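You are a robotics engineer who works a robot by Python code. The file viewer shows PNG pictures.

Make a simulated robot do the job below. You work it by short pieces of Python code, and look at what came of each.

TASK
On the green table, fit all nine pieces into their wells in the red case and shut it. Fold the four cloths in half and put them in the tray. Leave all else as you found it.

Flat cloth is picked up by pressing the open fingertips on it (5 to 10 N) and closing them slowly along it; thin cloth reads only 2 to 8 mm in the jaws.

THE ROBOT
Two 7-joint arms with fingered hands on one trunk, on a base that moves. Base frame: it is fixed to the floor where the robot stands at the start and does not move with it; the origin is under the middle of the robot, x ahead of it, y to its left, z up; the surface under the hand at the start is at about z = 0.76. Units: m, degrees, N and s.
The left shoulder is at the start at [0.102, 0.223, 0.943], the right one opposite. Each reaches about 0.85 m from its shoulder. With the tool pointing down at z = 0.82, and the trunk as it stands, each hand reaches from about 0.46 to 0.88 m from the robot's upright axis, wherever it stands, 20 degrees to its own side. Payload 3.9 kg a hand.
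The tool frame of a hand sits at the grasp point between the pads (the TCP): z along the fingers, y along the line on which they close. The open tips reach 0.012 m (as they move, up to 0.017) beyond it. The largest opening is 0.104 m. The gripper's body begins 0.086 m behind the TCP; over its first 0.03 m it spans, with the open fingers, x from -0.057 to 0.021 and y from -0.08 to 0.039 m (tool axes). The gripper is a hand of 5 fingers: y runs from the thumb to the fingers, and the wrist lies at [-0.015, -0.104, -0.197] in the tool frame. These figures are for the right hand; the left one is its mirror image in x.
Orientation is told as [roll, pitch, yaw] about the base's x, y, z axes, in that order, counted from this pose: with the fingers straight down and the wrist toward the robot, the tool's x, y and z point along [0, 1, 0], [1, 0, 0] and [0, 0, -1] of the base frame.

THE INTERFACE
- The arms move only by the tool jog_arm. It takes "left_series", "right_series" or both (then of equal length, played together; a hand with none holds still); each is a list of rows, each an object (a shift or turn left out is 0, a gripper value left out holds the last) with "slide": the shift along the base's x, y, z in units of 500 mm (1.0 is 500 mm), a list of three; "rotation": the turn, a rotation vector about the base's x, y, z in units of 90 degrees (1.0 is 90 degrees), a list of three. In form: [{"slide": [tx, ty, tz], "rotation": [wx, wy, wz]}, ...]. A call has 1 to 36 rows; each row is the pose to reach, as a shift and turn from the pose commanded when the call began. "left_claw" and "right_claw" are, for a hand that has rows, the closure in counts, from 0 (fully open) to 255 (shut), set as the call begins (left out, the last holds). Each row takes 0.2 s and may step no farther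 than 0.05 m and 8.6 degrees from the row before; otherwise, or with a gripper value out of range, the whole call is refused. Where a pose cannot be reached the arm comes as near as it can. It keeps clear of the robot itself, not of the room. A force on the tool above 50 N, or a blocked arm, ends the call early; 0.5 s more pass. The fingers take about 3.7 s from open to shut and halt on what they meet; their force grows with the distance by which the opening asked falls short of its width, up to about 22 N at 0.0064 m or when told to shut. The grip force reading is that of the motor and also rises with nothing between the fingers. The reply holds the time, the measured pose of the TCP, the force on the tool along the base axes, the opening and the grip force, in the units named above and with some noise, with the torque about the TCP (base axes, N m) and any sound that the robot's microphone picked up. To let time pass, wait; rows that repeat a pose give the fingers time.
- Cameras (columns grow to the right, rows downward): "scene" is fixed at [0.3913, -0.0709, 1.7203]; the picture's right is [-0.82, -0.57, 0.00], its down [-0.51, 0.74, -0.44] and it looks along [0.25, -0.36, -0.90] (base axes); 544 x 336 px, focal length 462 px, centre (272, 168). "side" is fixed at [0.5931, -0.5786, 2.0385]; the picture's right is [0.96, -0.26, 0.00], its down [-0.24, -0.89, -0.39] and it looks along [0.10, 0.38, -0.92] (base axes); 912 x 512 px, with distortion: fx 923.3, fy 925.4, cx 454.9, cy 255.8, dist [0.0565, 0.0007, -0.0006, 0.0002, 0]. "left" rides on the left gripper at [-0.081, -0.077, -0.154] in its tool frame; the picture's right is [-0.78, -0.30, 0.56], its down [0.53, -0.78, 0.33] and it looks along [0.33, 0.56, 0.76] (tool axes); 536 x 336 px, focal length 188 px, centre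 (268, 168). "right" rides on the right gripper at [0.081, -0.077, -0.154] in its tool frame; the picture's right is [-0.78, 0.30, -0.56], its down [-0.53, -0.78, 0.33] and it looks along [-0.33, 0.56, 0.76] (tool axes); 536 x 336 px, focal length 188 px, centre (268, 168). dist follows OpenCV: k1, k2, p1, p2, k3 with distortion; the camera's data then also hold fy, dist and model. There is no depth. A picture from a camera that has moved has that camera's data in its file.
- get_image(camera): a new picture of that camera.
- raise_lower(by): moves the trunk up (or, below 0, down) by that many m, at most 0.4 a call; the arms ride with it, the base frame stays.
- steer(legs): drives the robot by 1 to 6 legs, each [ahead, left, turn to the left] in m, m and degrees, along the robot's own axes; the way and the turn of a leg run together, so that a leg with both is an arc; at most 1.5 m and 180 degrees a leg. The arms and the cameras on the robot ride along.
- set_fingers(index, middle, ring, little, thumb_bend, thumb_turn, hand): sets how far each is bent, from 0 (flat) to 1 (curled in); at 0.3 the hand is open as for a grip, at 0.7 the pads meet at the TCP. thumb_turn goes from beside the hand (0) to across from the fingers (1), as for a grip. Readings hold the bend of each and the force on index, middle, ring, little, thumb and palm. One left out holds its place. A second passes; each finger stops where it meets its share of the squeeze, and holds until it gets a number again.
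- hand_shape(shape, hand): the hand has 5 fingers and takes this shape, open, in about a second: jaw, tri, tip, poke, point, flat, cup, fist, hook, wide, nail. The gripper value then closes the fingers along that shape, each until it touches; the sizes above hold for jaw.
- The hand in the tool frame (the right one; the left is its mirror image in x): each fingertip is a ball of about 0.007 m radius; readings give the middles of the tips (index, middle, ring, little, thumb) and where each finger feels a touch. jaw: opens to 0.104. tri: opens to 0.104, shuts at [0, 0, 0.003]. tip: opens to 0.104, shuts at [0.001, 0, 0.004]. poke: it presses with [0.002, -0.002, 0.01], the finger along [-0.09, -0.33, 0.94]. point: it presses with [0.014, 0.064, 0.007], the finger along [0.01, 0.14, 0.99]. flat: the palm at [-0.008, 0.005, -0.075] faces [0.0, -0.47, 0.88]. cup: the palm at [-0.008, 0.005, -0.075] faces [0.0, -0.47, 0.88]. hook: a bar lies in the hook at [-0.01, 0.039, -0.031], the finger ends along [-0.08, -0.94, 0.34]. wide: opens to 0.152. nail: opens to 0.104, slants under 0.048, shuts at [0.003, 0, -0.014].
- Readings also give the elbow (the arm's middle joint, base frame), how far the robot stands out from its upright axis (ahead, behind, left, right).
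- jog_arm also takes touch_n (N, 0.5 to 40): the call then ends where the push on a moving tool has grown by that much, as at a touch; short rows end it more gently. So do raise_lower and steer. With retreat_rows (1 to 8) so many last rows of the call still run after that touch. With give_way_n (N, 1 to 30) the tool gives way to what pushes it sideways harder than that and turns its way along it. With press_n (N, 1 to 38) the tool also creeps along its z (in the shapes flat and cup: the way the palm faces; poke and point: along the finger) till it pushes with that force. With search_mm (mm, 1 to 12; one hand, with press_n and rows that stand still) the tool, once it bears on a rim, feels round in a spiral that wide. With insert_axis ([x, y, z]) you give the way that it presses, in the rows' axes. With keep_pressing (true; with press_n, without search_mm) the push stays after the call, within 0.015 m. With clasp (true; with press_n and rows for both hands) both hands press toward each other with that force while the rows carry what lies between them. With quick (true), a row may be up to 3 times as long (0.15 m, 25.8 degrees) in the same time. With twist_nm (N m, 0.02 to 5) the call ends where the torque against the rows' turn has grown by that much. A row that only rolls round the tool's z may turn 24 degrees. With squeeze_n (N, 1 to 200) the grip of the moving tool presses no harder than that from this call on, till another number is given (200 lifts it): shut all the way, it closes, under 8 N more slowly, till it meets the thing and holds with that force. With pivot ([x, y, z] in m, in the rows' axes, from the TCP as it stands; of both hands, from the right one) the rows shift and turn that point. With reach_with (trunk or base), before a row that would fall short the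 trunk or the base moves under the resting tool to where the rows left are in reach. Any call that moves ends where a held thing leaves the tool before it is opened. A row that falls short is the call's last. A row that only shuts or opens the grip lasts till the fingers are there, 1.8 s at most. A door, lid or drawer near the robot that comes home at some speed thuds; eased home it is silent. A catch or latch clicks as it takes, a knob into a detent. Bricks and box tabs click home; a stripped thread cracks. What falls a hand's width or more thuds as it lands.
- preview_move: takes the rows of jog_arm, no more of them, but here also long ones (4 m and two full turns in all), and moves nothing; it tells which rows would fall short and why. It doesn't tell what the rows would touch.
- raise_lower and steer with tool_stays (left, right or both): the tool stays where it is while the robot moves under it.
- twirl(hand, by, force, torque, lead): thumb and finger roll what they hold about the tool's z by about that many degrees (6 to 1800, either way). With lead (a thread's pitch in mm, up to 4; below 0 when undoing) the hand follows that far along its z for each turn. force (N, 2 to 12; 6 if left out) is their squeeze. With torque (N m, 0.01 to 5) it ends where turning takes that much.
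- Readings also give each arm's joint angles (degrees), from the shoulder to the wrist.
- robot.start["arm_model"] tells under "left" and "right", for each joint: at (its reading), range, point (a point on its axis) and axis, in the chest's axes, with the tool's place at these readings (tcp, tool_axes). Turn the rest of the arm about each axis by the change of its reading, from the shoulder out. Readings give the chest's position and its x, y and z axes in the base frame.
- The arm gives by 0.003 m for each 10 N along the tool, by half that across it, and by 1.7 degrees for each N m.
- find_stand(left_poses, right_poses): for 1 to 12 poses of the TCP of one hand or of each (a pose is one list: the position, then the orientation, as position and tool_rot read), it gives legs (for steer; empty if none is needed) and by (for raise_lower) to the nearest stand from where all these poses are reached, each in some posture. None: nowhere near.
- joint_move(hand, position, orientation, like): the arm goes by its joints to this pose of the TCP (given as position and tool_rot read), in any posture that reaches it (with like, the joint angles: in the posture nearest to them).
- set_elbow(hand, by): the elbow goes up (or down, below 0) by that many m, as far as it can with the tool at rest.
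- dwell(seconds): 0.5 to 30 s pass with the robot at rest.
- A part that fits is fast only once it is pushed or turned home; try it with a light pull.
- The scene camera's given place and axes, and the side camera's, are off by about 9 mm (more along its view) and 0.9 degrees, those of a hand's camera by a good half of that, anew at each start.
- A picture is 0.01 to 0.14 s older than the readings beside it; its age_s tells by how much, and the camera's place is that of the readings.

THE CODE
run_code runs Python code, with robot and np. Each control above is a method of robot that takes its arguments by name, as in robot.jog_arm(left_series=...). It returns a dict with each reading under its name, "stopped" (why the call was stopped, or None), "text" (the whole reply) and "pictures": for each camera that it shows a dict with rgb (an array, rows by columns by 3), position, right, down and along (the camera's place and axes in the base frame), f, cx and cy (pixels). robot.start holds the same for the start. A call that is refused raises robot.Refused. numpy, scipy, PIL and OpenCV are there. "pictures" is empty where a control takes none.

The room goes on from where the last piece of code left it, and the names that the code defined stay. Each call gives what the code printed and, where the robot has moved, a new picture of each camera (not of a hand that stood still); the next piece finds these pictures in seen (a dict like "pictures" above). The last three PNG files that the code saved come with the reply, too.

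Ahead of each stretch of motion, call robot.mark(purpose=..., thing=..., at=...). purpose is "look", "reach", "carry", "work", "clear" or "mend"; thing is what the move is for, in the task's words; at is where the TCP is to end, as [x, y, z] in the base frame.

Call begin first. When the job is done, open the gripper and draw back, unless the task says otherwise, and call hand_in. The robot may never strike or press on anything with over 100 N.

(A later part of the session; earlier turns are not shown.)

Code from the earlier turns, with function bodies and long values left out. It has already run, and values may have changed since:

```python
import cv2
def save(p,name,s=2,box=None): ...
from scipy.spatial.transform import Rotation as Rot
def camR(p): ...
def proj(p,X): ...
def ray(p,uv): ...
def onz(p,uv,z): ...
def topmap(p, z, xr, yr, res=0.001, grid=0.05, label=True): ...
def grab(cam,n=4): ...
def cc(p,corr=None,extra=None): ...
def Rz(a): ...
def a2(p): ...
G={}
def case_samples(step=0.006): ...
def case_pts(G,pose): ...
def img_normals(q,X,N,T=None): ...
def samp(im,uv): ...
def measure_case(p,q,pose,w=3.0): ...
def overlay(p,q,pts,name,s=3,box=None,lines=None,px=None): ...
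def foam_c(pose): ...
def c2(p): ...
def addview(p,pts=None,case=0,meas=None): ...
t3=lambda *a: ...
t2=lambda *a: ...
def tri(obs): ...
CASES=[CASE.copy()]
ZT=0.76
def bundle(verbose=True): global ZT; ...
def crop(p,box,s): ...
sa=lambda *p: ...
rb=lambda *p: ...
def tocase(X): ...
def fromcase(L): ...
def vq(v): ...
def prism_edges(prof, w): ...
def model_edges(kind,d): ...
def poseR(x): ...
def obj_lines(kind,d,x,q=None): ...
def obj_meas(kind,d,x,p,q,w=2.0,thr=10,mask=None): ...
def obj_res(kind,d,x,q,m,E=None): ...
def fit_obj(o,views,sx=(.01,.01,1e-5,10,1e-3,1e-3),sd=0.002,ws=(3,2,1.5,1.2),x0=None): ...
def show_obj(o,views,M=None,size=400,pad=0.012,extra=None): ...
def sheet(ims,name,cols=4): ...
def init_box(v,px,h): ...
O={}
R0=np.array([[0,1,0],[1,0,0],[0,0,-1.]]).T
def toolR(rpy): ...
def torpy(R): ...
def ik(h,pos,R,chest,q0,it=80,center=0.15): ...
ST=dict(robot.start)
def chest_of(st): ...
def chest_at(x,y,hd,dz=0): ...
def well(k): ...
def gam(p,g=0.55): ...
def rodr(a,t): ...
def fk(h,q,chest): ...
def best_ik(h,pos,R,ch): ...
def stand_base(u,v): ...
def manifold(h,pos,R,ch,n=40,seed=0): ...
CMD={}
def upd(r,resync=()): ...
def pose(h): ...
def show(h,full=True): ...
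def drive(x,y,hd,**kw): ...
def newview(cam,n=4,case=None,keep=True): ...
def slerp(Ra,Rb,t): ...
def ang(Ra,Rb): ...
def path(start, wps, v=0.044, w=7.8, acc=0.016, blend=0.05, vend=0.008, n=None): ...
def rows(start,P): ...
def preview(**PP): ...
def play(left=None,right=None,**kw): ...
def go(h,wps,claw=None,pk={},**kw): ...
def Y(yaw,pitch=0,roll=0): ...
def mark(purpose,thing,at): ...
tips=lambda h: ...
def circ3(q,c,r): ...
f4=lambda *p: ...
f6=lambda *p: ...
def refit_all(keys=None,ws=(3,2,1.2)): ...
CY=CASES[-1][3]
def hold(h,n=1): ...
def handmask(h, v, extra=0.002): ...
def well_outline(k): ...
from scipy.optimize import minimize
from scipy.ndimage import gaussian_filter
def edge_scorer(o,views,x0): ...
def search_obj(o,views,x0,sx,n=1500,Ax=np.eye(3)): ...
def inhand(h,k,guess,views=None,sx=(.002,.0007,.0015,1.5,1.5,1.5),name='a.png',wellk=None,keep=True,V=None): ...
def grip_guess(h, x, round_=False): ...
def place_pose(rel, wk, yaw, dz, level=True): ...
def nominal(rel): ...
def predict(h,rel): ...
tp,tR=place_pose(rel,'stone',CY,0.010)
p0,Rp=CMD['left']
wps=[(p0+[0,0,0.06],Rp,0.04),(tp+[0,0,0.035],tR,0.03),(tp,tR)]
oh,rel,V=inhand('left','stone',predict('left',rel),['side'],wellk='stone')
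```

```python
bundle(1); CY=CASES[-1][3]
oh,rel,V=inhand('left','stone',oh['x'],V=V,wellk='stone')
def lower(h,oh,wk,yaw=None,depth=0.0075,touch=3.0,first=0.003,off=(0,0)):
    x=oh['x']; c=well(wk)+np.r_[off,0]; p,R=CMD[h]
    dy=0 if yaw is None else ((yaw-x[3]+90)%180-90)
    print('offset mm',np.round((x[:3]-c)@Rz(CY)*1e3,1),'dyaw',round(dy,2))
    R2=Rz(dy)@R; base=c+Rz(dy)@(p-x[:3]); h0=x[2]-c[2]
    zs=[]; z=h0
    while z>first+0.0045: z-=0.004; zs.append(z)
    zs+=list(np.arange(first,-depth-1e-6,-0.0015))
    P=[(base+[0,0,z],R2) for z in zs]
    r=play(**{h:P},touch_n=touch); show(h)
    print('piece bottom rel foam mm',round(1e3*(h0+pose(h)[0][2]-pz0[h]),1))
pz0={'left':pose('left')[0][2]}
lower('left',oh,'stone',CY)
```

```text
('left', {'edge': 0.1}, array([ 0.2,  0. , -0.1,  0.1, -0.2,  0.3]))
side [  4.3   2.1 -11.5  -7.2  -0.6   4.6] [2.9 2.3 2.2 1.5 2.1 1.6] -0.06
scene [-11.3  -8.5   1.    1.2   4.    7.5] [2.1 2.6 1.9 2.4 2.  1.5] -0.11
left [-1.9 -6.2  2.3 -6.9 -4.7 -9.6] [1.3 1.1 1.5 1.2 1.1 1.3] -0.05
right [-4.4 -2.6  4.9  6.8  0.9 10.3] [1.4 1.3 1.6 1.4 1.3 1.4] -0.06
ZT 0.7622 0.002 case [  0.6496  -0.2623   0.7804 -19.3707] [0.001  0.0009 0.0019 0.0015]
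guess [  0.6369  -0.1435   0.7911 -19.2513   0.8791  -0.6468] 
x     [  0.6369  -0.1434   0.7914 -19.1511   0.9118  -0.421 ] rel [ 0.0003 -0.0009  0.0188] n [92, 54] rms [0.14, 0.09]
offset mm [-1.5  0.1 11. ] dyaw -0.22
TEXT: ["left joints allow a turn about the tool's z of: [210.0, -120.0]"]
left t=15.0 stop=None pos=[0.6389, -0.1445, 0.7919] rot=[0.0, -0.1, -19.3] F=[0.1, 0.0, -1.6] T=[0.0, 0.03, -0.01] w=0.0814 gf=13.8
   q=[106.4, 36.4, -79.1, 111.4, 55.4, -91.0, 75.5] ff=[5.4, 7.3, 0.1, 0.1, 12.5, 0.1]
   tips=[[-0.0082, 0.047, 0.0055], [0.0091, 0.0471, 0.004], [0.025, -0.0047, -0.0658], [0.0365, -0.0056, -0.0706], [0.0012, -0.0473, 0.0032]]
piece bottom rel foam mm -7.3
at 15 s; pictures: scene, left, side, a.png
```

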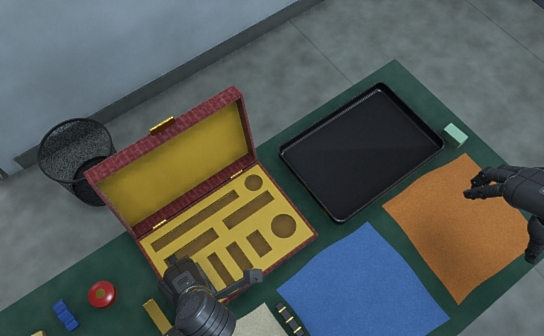

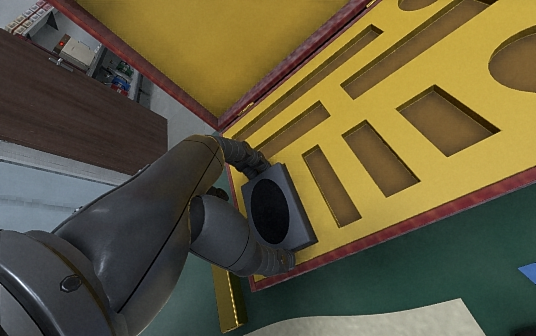

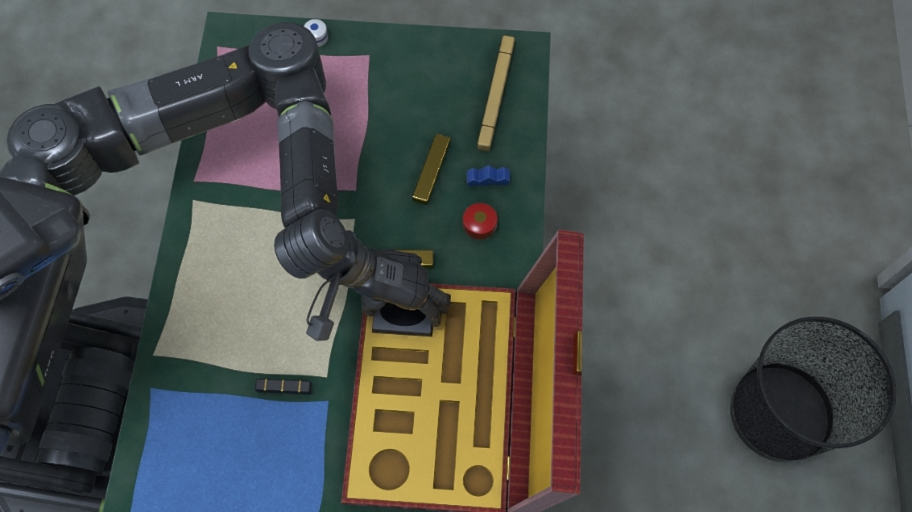

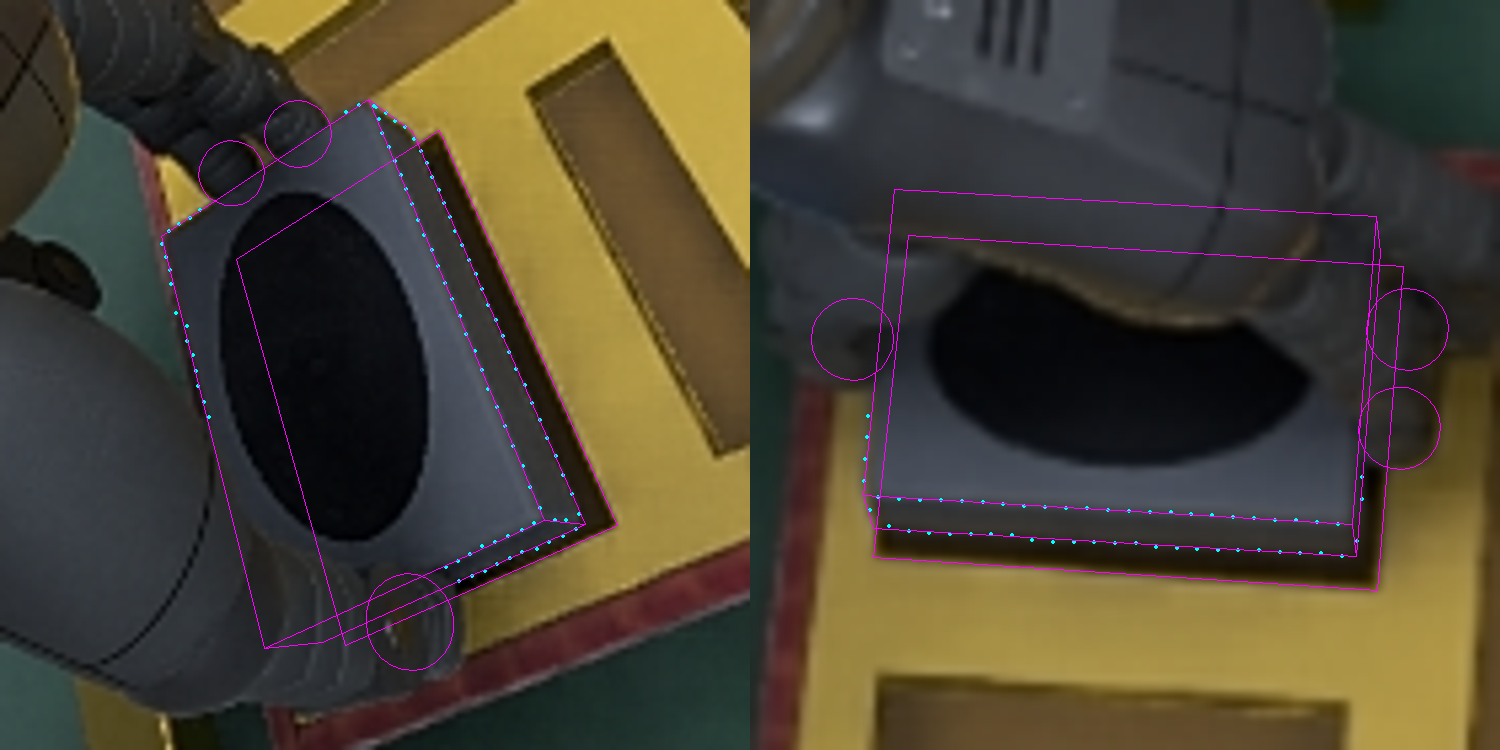

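```python
def claw(w): return int(round(np.clip(255*(1-w/0.1036),0,255)))
def release(h,w,thing,up=0.03,nh=3):
    p,R=CMD[h]; mark('clear',thing,p+[0,0,up])
    return play(**{h:[(p,R)]*nh+[(p+[0,0,up*a],R) for a in (0.15,0.5,1.0)],h+'_claw':claw(w)})
release('left',0.094,'inkstone piece'); show('left',False)
o=O['brush']; g=np.r_[o['x'][:2],ZT+0.020]; Rg=Y(o['x'][3]-90)
p0,Rp=CMD['left']
mark('reach','long wooden piece',g)
go('left',[(p0+[0.01,0.03,0.02],Rp,0.03),(g+[-0.005,-0.01,0.055],Rg,0.025),(g+[0,0,0.028],Rg)],claw=claw(0.040)); show('left')
oh,rel,V=inhand('left','brush',o['x'],['side'],sx=(.002,.002,.0003,.5,.1,.1))
def seated(k,wk,cams=('side',),yaw=None,name='b.png',V=None):
    V=V or [newview(c,4,keep=False) for c in cams]
    x0=np.r_[well(wk)-[0,0,0.0075],CY if yaw is None else yaw,0,0]
    x=search_obj(O[k],V,x0,(.0015,.0015,.001,.7,.7,.7),n=500)
    o,M=fit_obj(dict(O[k],x=x),V,sx=(5e-4,5e-4,5e-4,.5,.5,.5),sd=1e-5,ws=(1.2,1.0))
    print(k,'rel well mm',np.round((o['x'][:3]-well(wk))@Rz(CY)*1e3,1),'angles',np.round(o['x'][3:]-x0[3:],1))
    ims=show_obj(o,V,M,size=500,extra=[well_outline(wk)])
    if name: sheet(ims,name)
    return ims
seated('stone','stone',('side','scene'));
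```

```text
TEXT: ["left joints allow a turn about the tool's z of: [210.0, -130.0]"]
left t=17.5 stop=None pos=[0.6387, -0.145, 0.8213] rot=[0.0, -0.1, -19.2] F=[-0.1, -0.1, 0.0] T=[0.02, -0.01, 0.01] w=0.0962 gf=0.1
TEXT: ["left joints allow a turn about the tool's z of: [40.0, -120.0]"]
left t=20.4 stop=None pos=[0.8752, 0.188, 0.8101] rot=[0.1, 0.0, -27.4] F=[0.1, -0.1, 0.0] T=[0.01, 0.0, 0.0] w=0.0392 gf=0.1
   q=[104.5, 62.9, -70.1, 63.2, 84.2, -66.5, -5.6] ff=[0.0, 0.0, 0.0, 0.0, 0.0, 0.1]
   tips=[[-0.01, 0.0269, 0.0041], [0.0091, 0.0262, 0.0042], [0.025, -0.0068, -0.0557], [0.037, -0.008, -0.0611], [-0.0012, -0.0288, 0.0031]]
left case pts 0 [0. 0. 0. 0. 0. 0.]
guess [ 0.8763  0.1868  0.7621 62.3528  0.      0.    ] 
x     [ 0.8763  0.1866  0.7629 62.3484 -0.456   0.0567] rel [-0.0008  0.0016  0.0472] n [55, 66] rms [0.18, 0.27]
stone rel well mm [-1.  -0.2 -6. ] angles [-0.2  1.1  0.6]
at 20 s; pictures: scene, left, side, a.png, b.png
```

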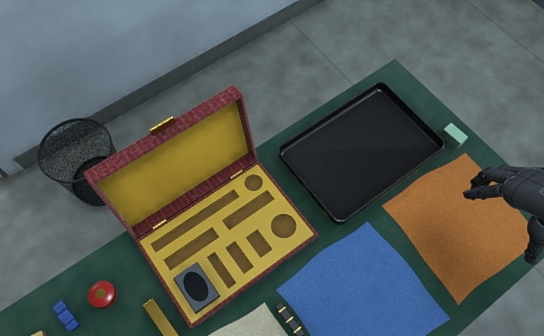

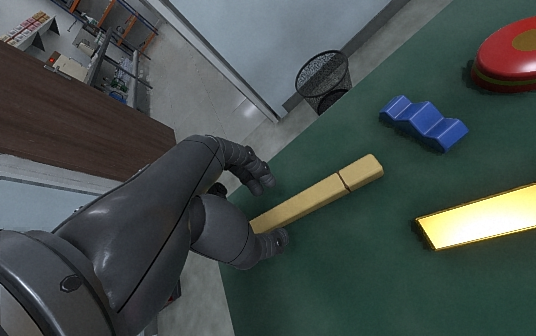

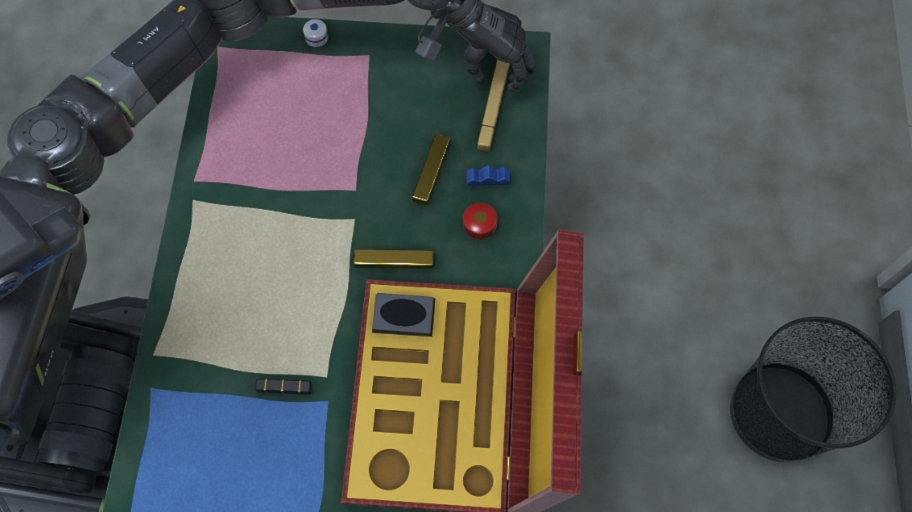

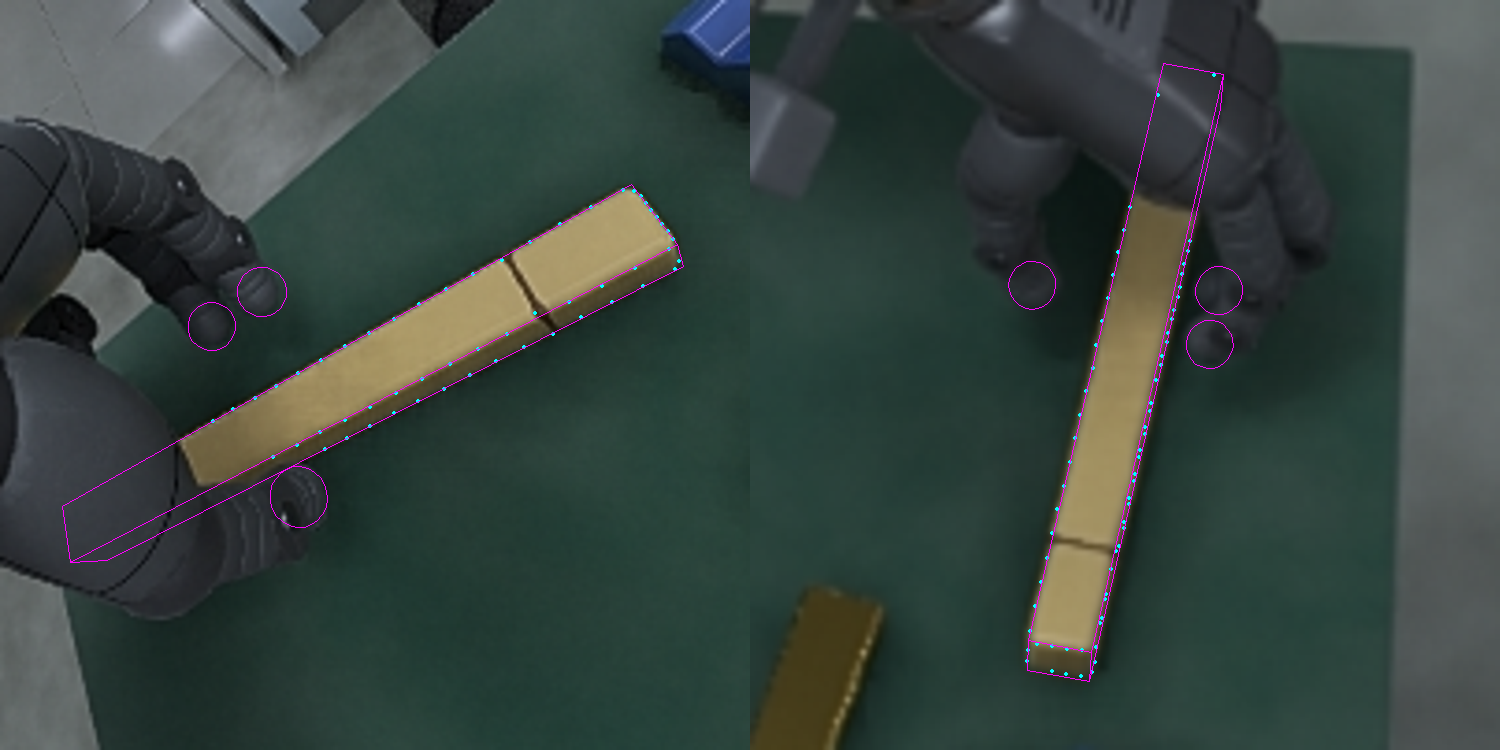

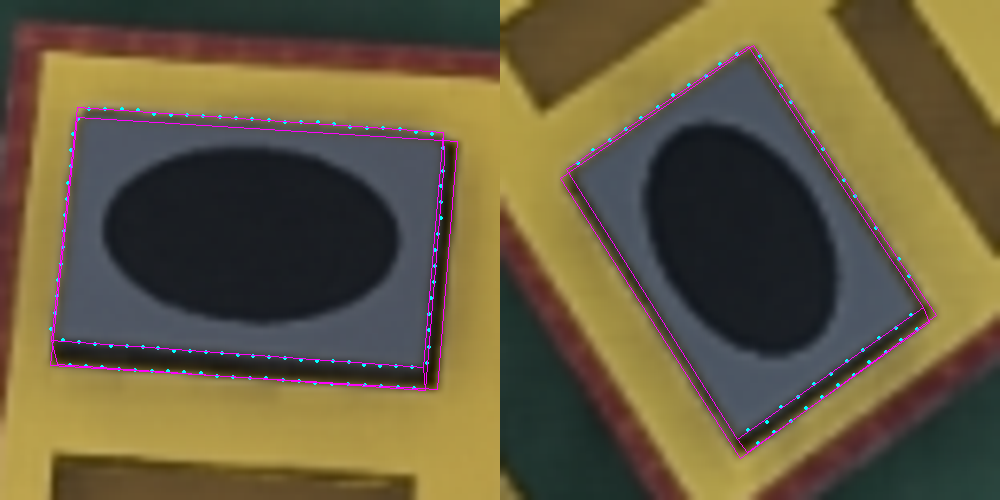

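```python
o=O['brush']; g=np.r_[oh['x'][:2],ZT+0.0168]; Rg=Y(o['x'][3]-90)
go('left',[(g,Rg)],pk=dict(v=0.02)); 
play(left=hold('left',1),left_claw=255,squeeze_n=12); show('left')
oh,rel,V=inhand('left','brush',grip_guess('left',oh['x']),['side'],sx=(.001,.0007,.0005,1.5,1,.3))
```

```text
TEXT: ["left joints allow a turn about the tool's z of: [40.0, -120.0]"]
TEXT: ["left joints allow a turn about the tool's z of: [40.0, -120.0]"]
left t=23.3 stop=None pos=[0.8751, 0.1884, 0.7788] rot=[0.2, 0.0, -27.3] F=[0.1, 0.4, -0.1] T=[-0.05, -0.01, -0.03] w=0.0163 gf=12.5
   q=[100.4, 63.6, -70.1, 64.4, 84.2, -62.6, -5.3] ff=[5.7, 6.1, 0.1, 0.0, 11.7, 0.0]
   tips=[[-0.009, 0.016, 0.004], [0.0092, 0.0161, 0.0041], [0.0243, -0.0065, -0.0611], [0.0359, -0.008, -0.0675], [0.0004, -0.0145, 0.0023]]
left case pts 0 [0. 0. 0. 0. 0. 0.]
guess [ 0.8753  0.1871  0.7629 62.7    -0.456   0.0567] 
x     [ 0.875   0.1873  0.7631 62.2483 -0.4348  0.4832] rel [-0.001   0.0004  0.0157] n [43, 50] rms [0.13, 0.36]
at 23 s; pictures: scene, left, side, a.png
```

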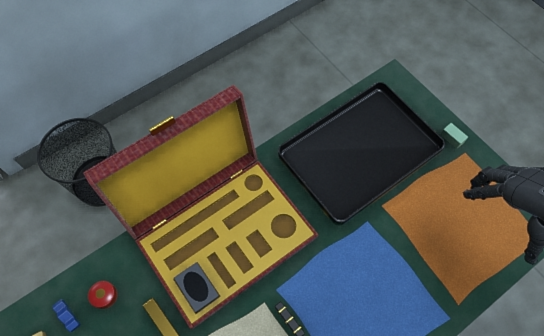

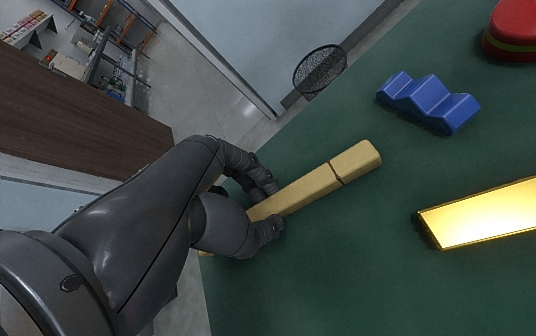

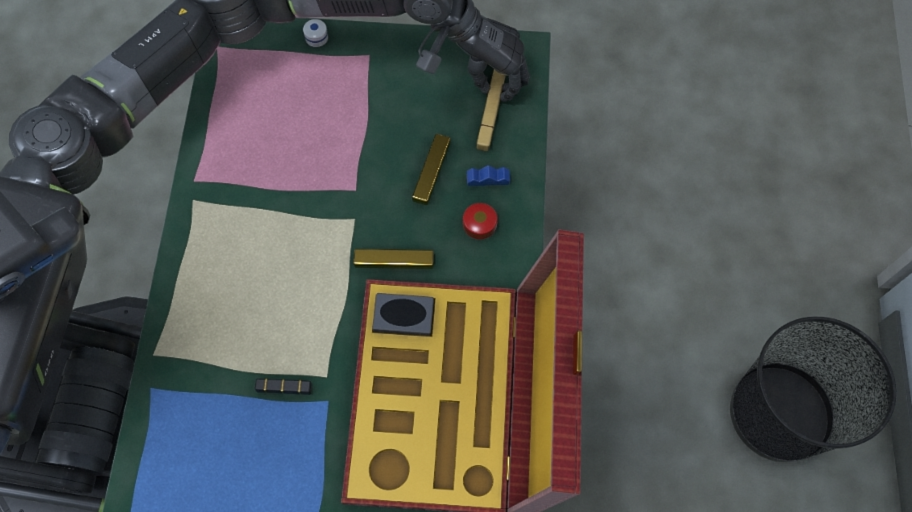

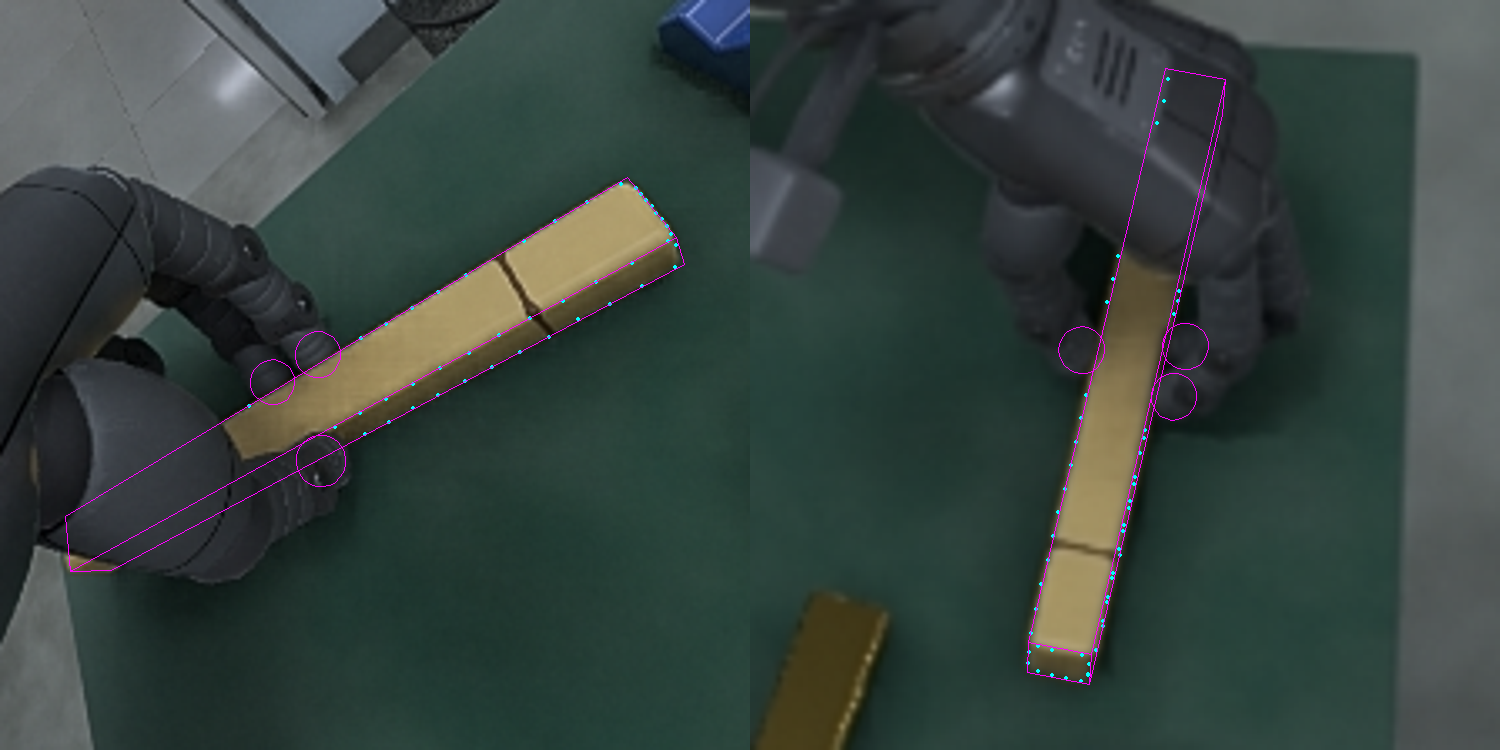

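```python
rel=nominal(rel)
tp,tR=place_pose(rel,'brush',CY+90,0.010); print(tp,torpy(tR))
p0,Rp=CMD['left']
wps=[(p0+[-0.004,0,0.062],Rp,0.035),(fromcase([0.025,0.27,0.075]),tR,0.08),(fromcase([0.03,0.09,0.07]),tR,0.05),(tp+[0,0,0.018],tR,0.015),(tp,tR)]
r=preview(left=path(CMD['left'],wps))
mark('carry','long wooden piece',tp-[0,0,0.016])
if 'every row' in r['text']:
    go('left',wps); show('left')
    oh,rel,V=inhand('left','brush',predict('left',rel),['side'],wellk='brush',sx=(.001,.0007,.001,1,1.5,1.5))
```

```text
[ 0.72887773 -0.2553054   0.8060996 ] [  0.           0.         -18.92163504]
every row is in reach
left fingertips at the last pose, as now bent (base frame): [[0.74, -0.268, 0.802], [0.746, -0.251, 0.802], [0.729, -0.229, 0.867], [0.732, -0.218, 0.873], [0.715, -0.25, 0.803]]
TEXT: ["left joints allow a turn about the tool's z of: [90.0, -70.0]"]
left t=26.8 stop=None pos=[0.7279, -0.2542, 0.8066] rot=[-0.1, 0.1, -19.1] F=[0.1, 0.1, 0.0] T=[0.0, 0.02, -0.01] w=0.0163 gf=11.7
   q=[110.1, 16.0, -80.8, 73.6, 56.1, -81.3, 61.5] ff=[5.6, 5.8, 0.0, 0.0, 11.6, 0.1]
   tips=[[-0.009, 0.016, 0.004], [0.0081, 0.0153, 0.0037], [0.0246, -0.0037, -0.0659], [0.0368, -0.0051, -0.0694], [-0.0015, -0.0141, 0.003]]
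left case pts 171 [ 0.5  0.3 -0.3  0.4 -1.6 -0.3]
guess [ 0.7279 -0.2553  0.7909 70.4511  0.0992  0.1008] 
x     [ 0.7277 -0.2548  0.7903 70.9768 -0.4434  0.6745] rel [-0.0006  0.      0.0163] n [43, 44] rms [0.16, 0.13]
at 27 s; pictures: scene, left, side, a.png
```

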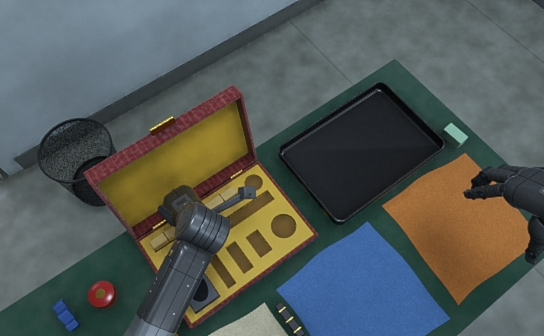

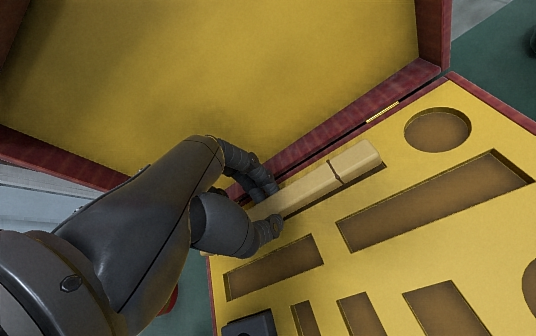

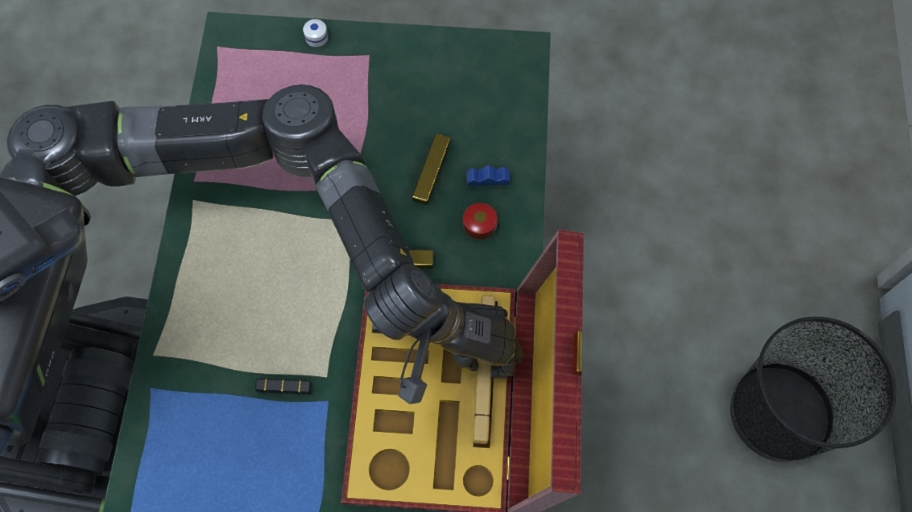

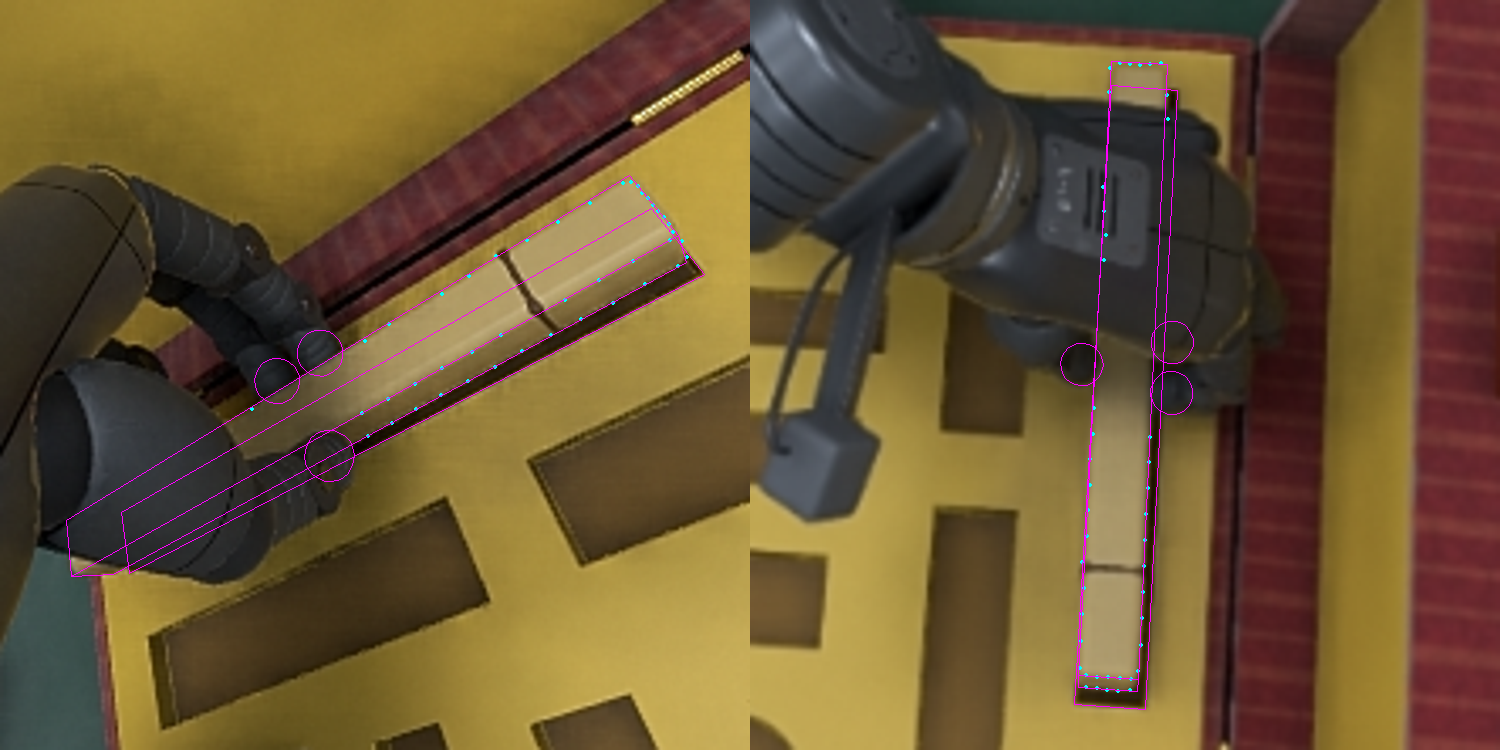

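```python
def lower(h,oh,wk,yaw=None,depth=0.0075,touch=3.0,first=0.002,off=(0,0)):
    x=oh['x']; c=well(wk)+np.r_[off,0]; p,R=CMD[h]; z0=pose(h)[0][2]
    dy=0 if yaw is None else ((yaw-x[3]+90)%180-90)
    print('offset mm',np.round((x[:3]-c)@Rz(CY)*1e3,1),'dyaw',round(dy,2))
    R2=Rz(dy)@R; base=c+Rz(dy)@(p-x[:3]); h0=x[2]-c[2]
    n=max(1,int(np.ceil((h0-first)/0.004))); m=max(1,int(np.ceil((first+depth)/0.0018)))
    zs=list(np.linspace(h0,first,n+1)[1:])+list(np.linspace(first,-depth,m+1)[1:])
    r=play(**{h:[(base+[0,0,z],R2) for z in zs]},touch_n=touch); show(h)
    dep=h0+pose(h)[0][2]-z0; print('piece bottom rel foam mm',round(1e3*dep,1)); return dep
lower('left',oh,'brush',CY+90,depth=0.0052)
```

```text
offset mm [-1.7  1.2  9.9] dyaw -0.35
TEXT: ["left joints allow a turn about the tool's z of: [90.0, -70.0]"]
left t=28.3 stop=None pos=[0.7289, -0.2563, 0.7909] rot=[-0.1, 0.1, -19.2] F=[0.2, 0.1, -0.4] T=[-0.03, 0.01, -0.02] w=0.0163 gf=11.7
   q=[108.5, 15.9, -81.2, 73.5, 54.9, -80.1, 62.0] ff=[5.5, 6.1, 0.1, 0.1, 11.6, 0.1]
   tips=[[-0.009, 0.016, 0.004], [0.0086, 0.0166, 0.0041], [0.0246, -0.0037, -0.0659], [0.0368, -0.0051, -0.0694], [-0.0015, -0.0141, 0.003]]
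piece bottom rel foam mm -5.8
at 28 s; pictures: scene, left, side
```

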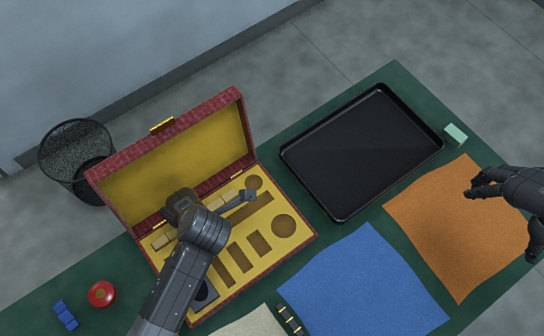

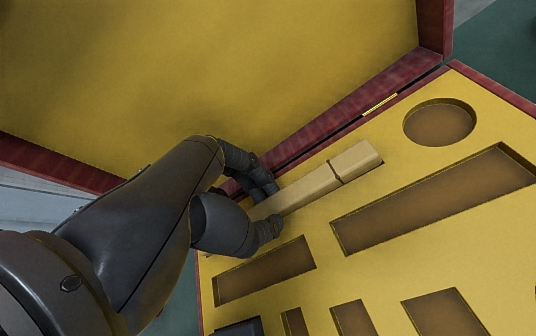

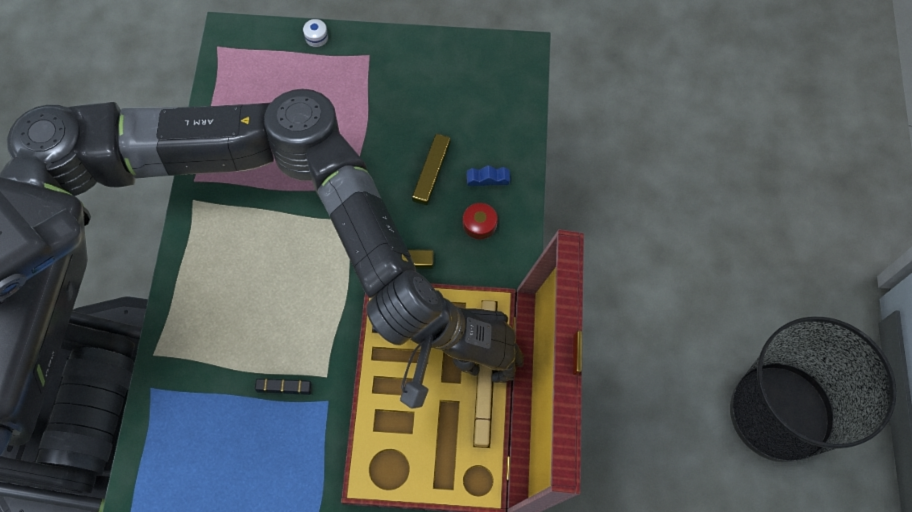

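```python
release('left',0.028,'long wooden piece'); show('left',False)
refit_all(['drop'],ws=(2,1.2))
o=O['drop']; g=np.r_[o['x'][:2],ZT+0.018]; Rg=Y(5)
p0,Rp=CMD['left']
wps=[(fromcase([0.02,0.08,0.075]),Rp,0.04),(g+[0.0,-0.02,0.075],Rg,0.04),(g+[0,0,0.03],Rg)]
r=preview(left=path(CMD['left'],wps))
mark('reach','white pot piece',g)
if 'every row' in r['text']:
    go('left',wps,claw=claw(0.060)); show('left')
    oh,rel,V=inhand('left','drop',o['x'],['side'],sx=(.002,.002,.0003,.01,.1,.1))
    seated('brush','brush',('side','scene'),CY+90);
```

```text
TEXT: ["left joints allow a turn about the tool's z of: [90.0, -70.0]"]
left t=30.7 stop=None pos=[0.7287, -0.2562, 0.8207] rot=[-0.2, 0.1, -19.1] F=[0.1, 0.1, 0.1] T=[-0.01, 0.01, -0.01] w=0.0266 gf=0.1
every row is in reach
left fingertips at the last pose, as now bent (base frame): [[0.641, 0.369, 0.806], [0.639, 0.386, 0.806], [0.61, 0.4, 0.865], [0.607, 0.411, 0.872], [0.597, 0.374, 0.807]]
TEXT: ["left joints allow a turn about the tool's z of: [120.0, -70.0]"]
left t=35.4 stop=None pos=[0.6194, 0.3755, 0.81] rot=[-0.2, 0.0, 4.9] F=[0.0, 0.3, -0.2] T=[-0.04, -0.02, -0.02] w=0.0585 gf=0.0
   q=[112.1, 118.5, -79.9, 117.2, 77.6, -69.3, 28.5] ff=[0.0, 0.0, 0.0, 0.0, 0.0, 0.0]
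   tips=[[-0.009, 0.0369, 0.0044], [0.0081, 0.0377, 0.0039], [0.0251, -0.0066, -0.0547], [0.0361, -0.0088, -0.0621], [0.001, -0.0383, 0.003]]
left case pts 0 [0. 0. 0. 0. 0. 0.]
guess [ 0.6197  0.3748  0.7622 -0.0547 -0.      0.    ] 
x     [ 0.6199  0.3731  0.7637 -0.0547 -0.1686  0.1472] rel [-0.0023  0.0003  0.0463] n [40, 39] rms [0.13, 0.2]
brush rel well mm [-0.6 -0.7 -7.8] angles [ 0.1 -0.6 -0.1]
at 35 s; pictures: scene, left, side, a.png, b.png
```

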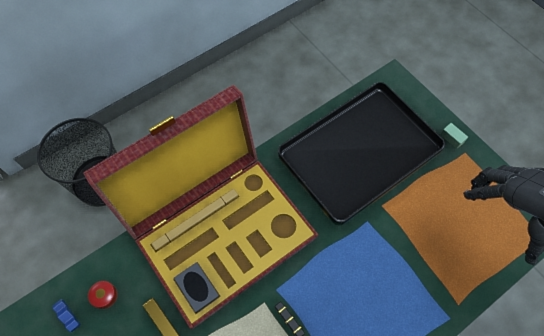

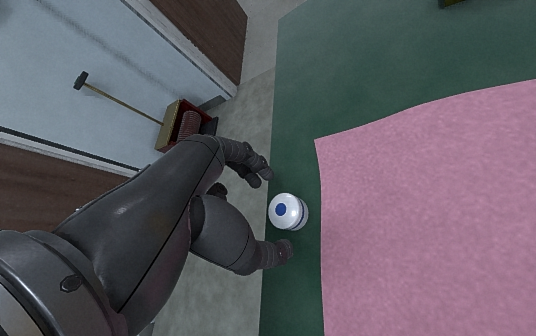

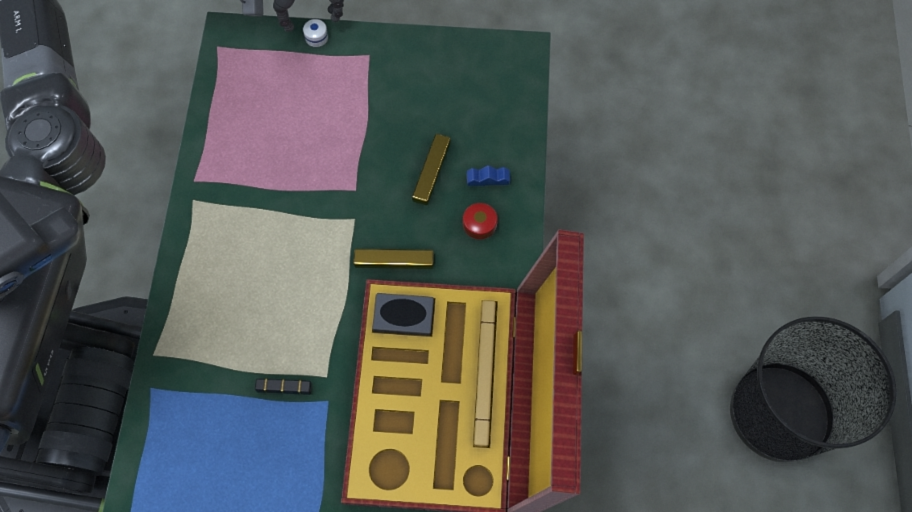

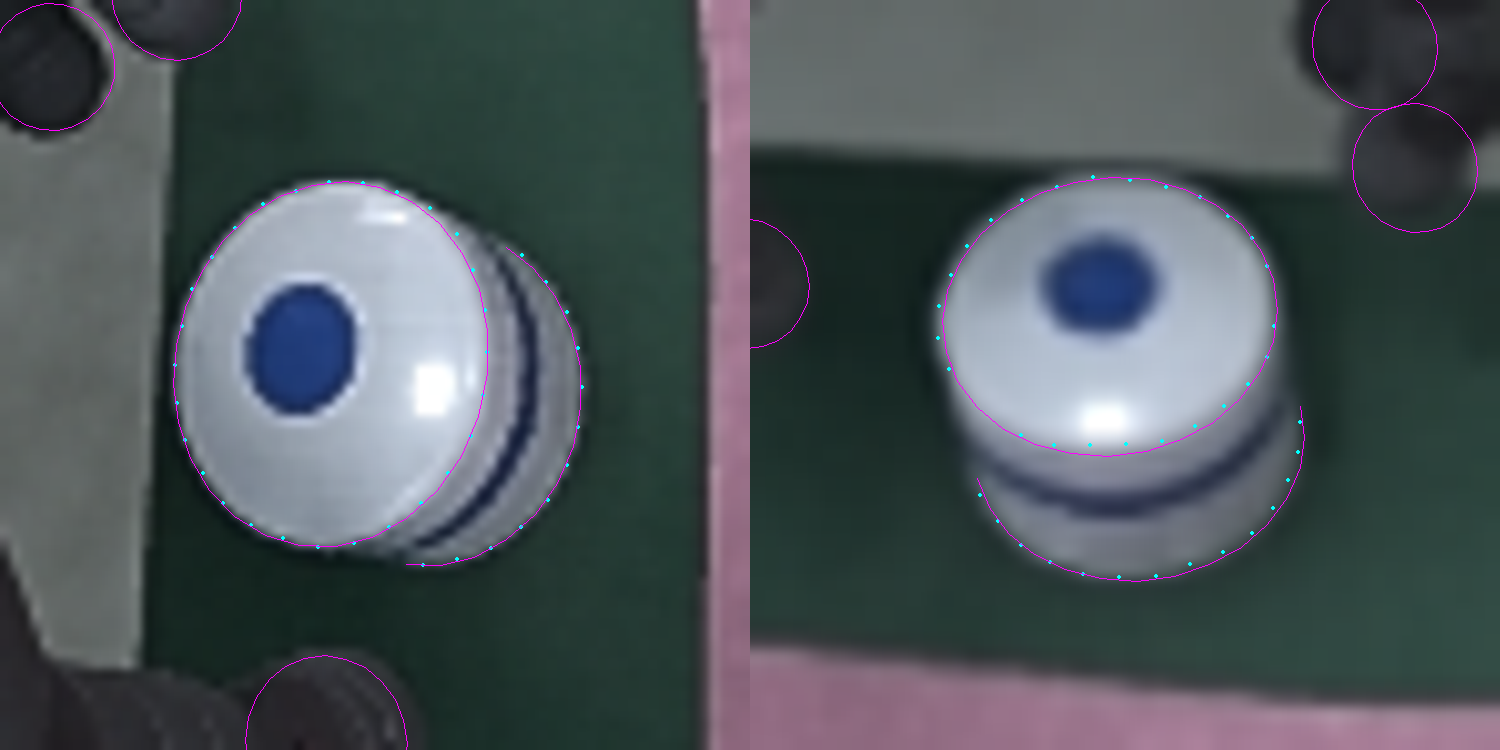

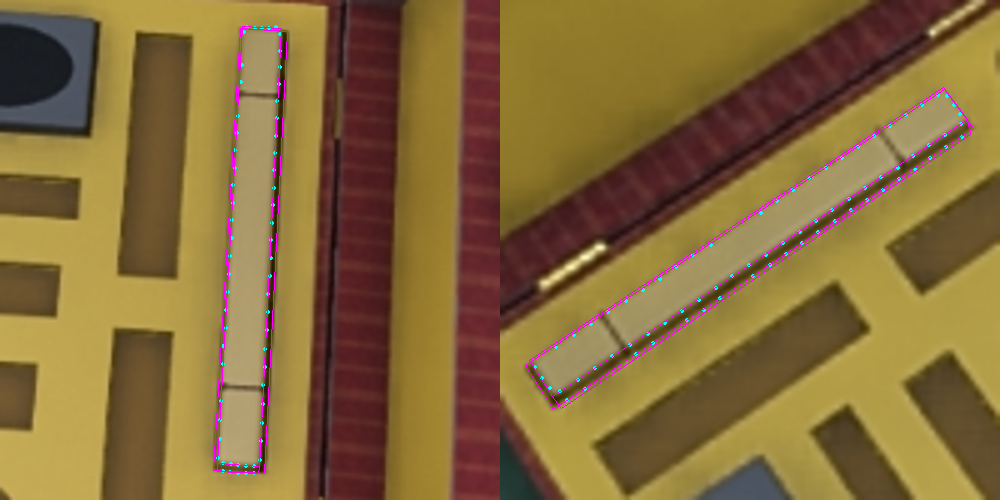

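```python
g=np.r_[oh['x'][:2]+[0,-0.0003],ZT+0.019]
go('left',[(g,CMD['left'][1])],pk=dict(v=0.02)); 
play(left=hold('left',1),left_claw=255,squeeze_n=10); show('left')
x=oh['x'].copy(); x[2]=ZT+0.001
oh,rel,V=inhand('left','drop',x,['side'],sx=(.0015,.0015,.0005,.01,.3,.3),name='b.png')
rel=nominal(rel)
tR=Y(CY); tp=well('drop')+[0,0,0.010]-tR@rel[0]
p0,Rp=CMD['left']
wps=[(p0+[0,-0.005,0.07],Rp,0.04),(fromcase([0.02,-0.07,0.08]),tR,0.06),(tp+[0,0,0.018],tR,0.015),(tp,tR)]
r=preview(left=path(CMD['left'],wps))
if 'every row' in r['text'] and abs(ST['left_grip_width']-0.034)<0.005:
    mark('carry','white pot piece',tp-[0,0,0.016])
    go('left',wps); show('left')
    oh,rel,V=inhand('left','drop',predict('left',rel),['side'],wellk='drop',sx=(.001,.001,.001,.01,1.5,1.5))
```

```text
TEXT: ["left joints allow a turn about the tool's z of: [130.0, -80.0]"]
TEXT: ["left joints allow a turn about the tool's z of: [130.0, -80.0]"]
left t=38.5 stop=None pos=[0.6192, 0.3733, 0.7812] rot=[-0.2, 0.0, 4.9] F=[0.0, 0.4, -0.1] T=[-0.05, -0.01, -0.03] w=0.0311 gf=9.5
   q=[112.0, 119.4, -85.1, 118.4, 74.7, -64.6, 30.1] ff=[4.8, 5.6, 0.1, 0.0, 10.2, 0.0]
   tips=[[-0.0095, 0.0226, 0.0037], [0.0091, 0.0215, 0.0041], [0.025, -0.0073, -0.0607], [0.0362, -0.0083, -0.0666], [0.0002, -0.0244, 0.0023]]
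left case pts 0 [0. 0. 0. 0. 0. 0.]
guess [ 0.6199  0.3731  0.7632 -0.0547 -0.1686  0.1472] 
x     [ 0.6179  0.3731  0.7639 -0.0545 -0.2902  0.2088] rel [-0.0001 -0.0013  0.0173] n [17, 28] rms [0.09, 0.19]
every row is in reach
left fingertips at the last pose, as now bent (base frame): [[0.695, -0.413, 0.804], [0.701, -0.396, 0.804], [0.679, -0.372, 0.868], [0.682, -0.361, 0.874], [0.655, -0.39, 0.805]]
TEXT: ["left joints allow a turn about the tool's z of: [70.0, -10.0]"]
left t=44.3 stop=None pos=[0.6781, -0.3973, 0.8079] rot=[-0.1, -0.1, -19.5] F=[0.2, 0.4, -0.3] T=[-0.04, 0.02, -0.02] w=0.0296 gf=9.7
   q=[113.5, -12.1, -85.3, 41.7, 58.8, -76.2, 60.1] ff=[4.4, 4.9, 0.0, 0.1, 9.7, 0.1]
   tips=[[-0.0083, 0.0212, 0.0041], [0.0087, 0.0217, 0.0043], [0.0243, -0.0036, -0.0649], [0.0371, -0.0044, -0.0712], [0.0002, -0.0244, 0.0023]]
left case pts 110 [ 0.7  0.4 -0.5  0.1 -2.2  0.4]
guess [  0.6769  -0.397    0.7906 -24.4536  -0.091   -0.1083] 
x     [  0.6761  -0.3975   0.7907 -24.4559  -0.0875  -0.2995] rel [-0.0009 -0.0018  0.0172] n [19, 15] rms [0.16, 0.23]
at 44 s; pictures: scene, left, side, b.png, a.png
```

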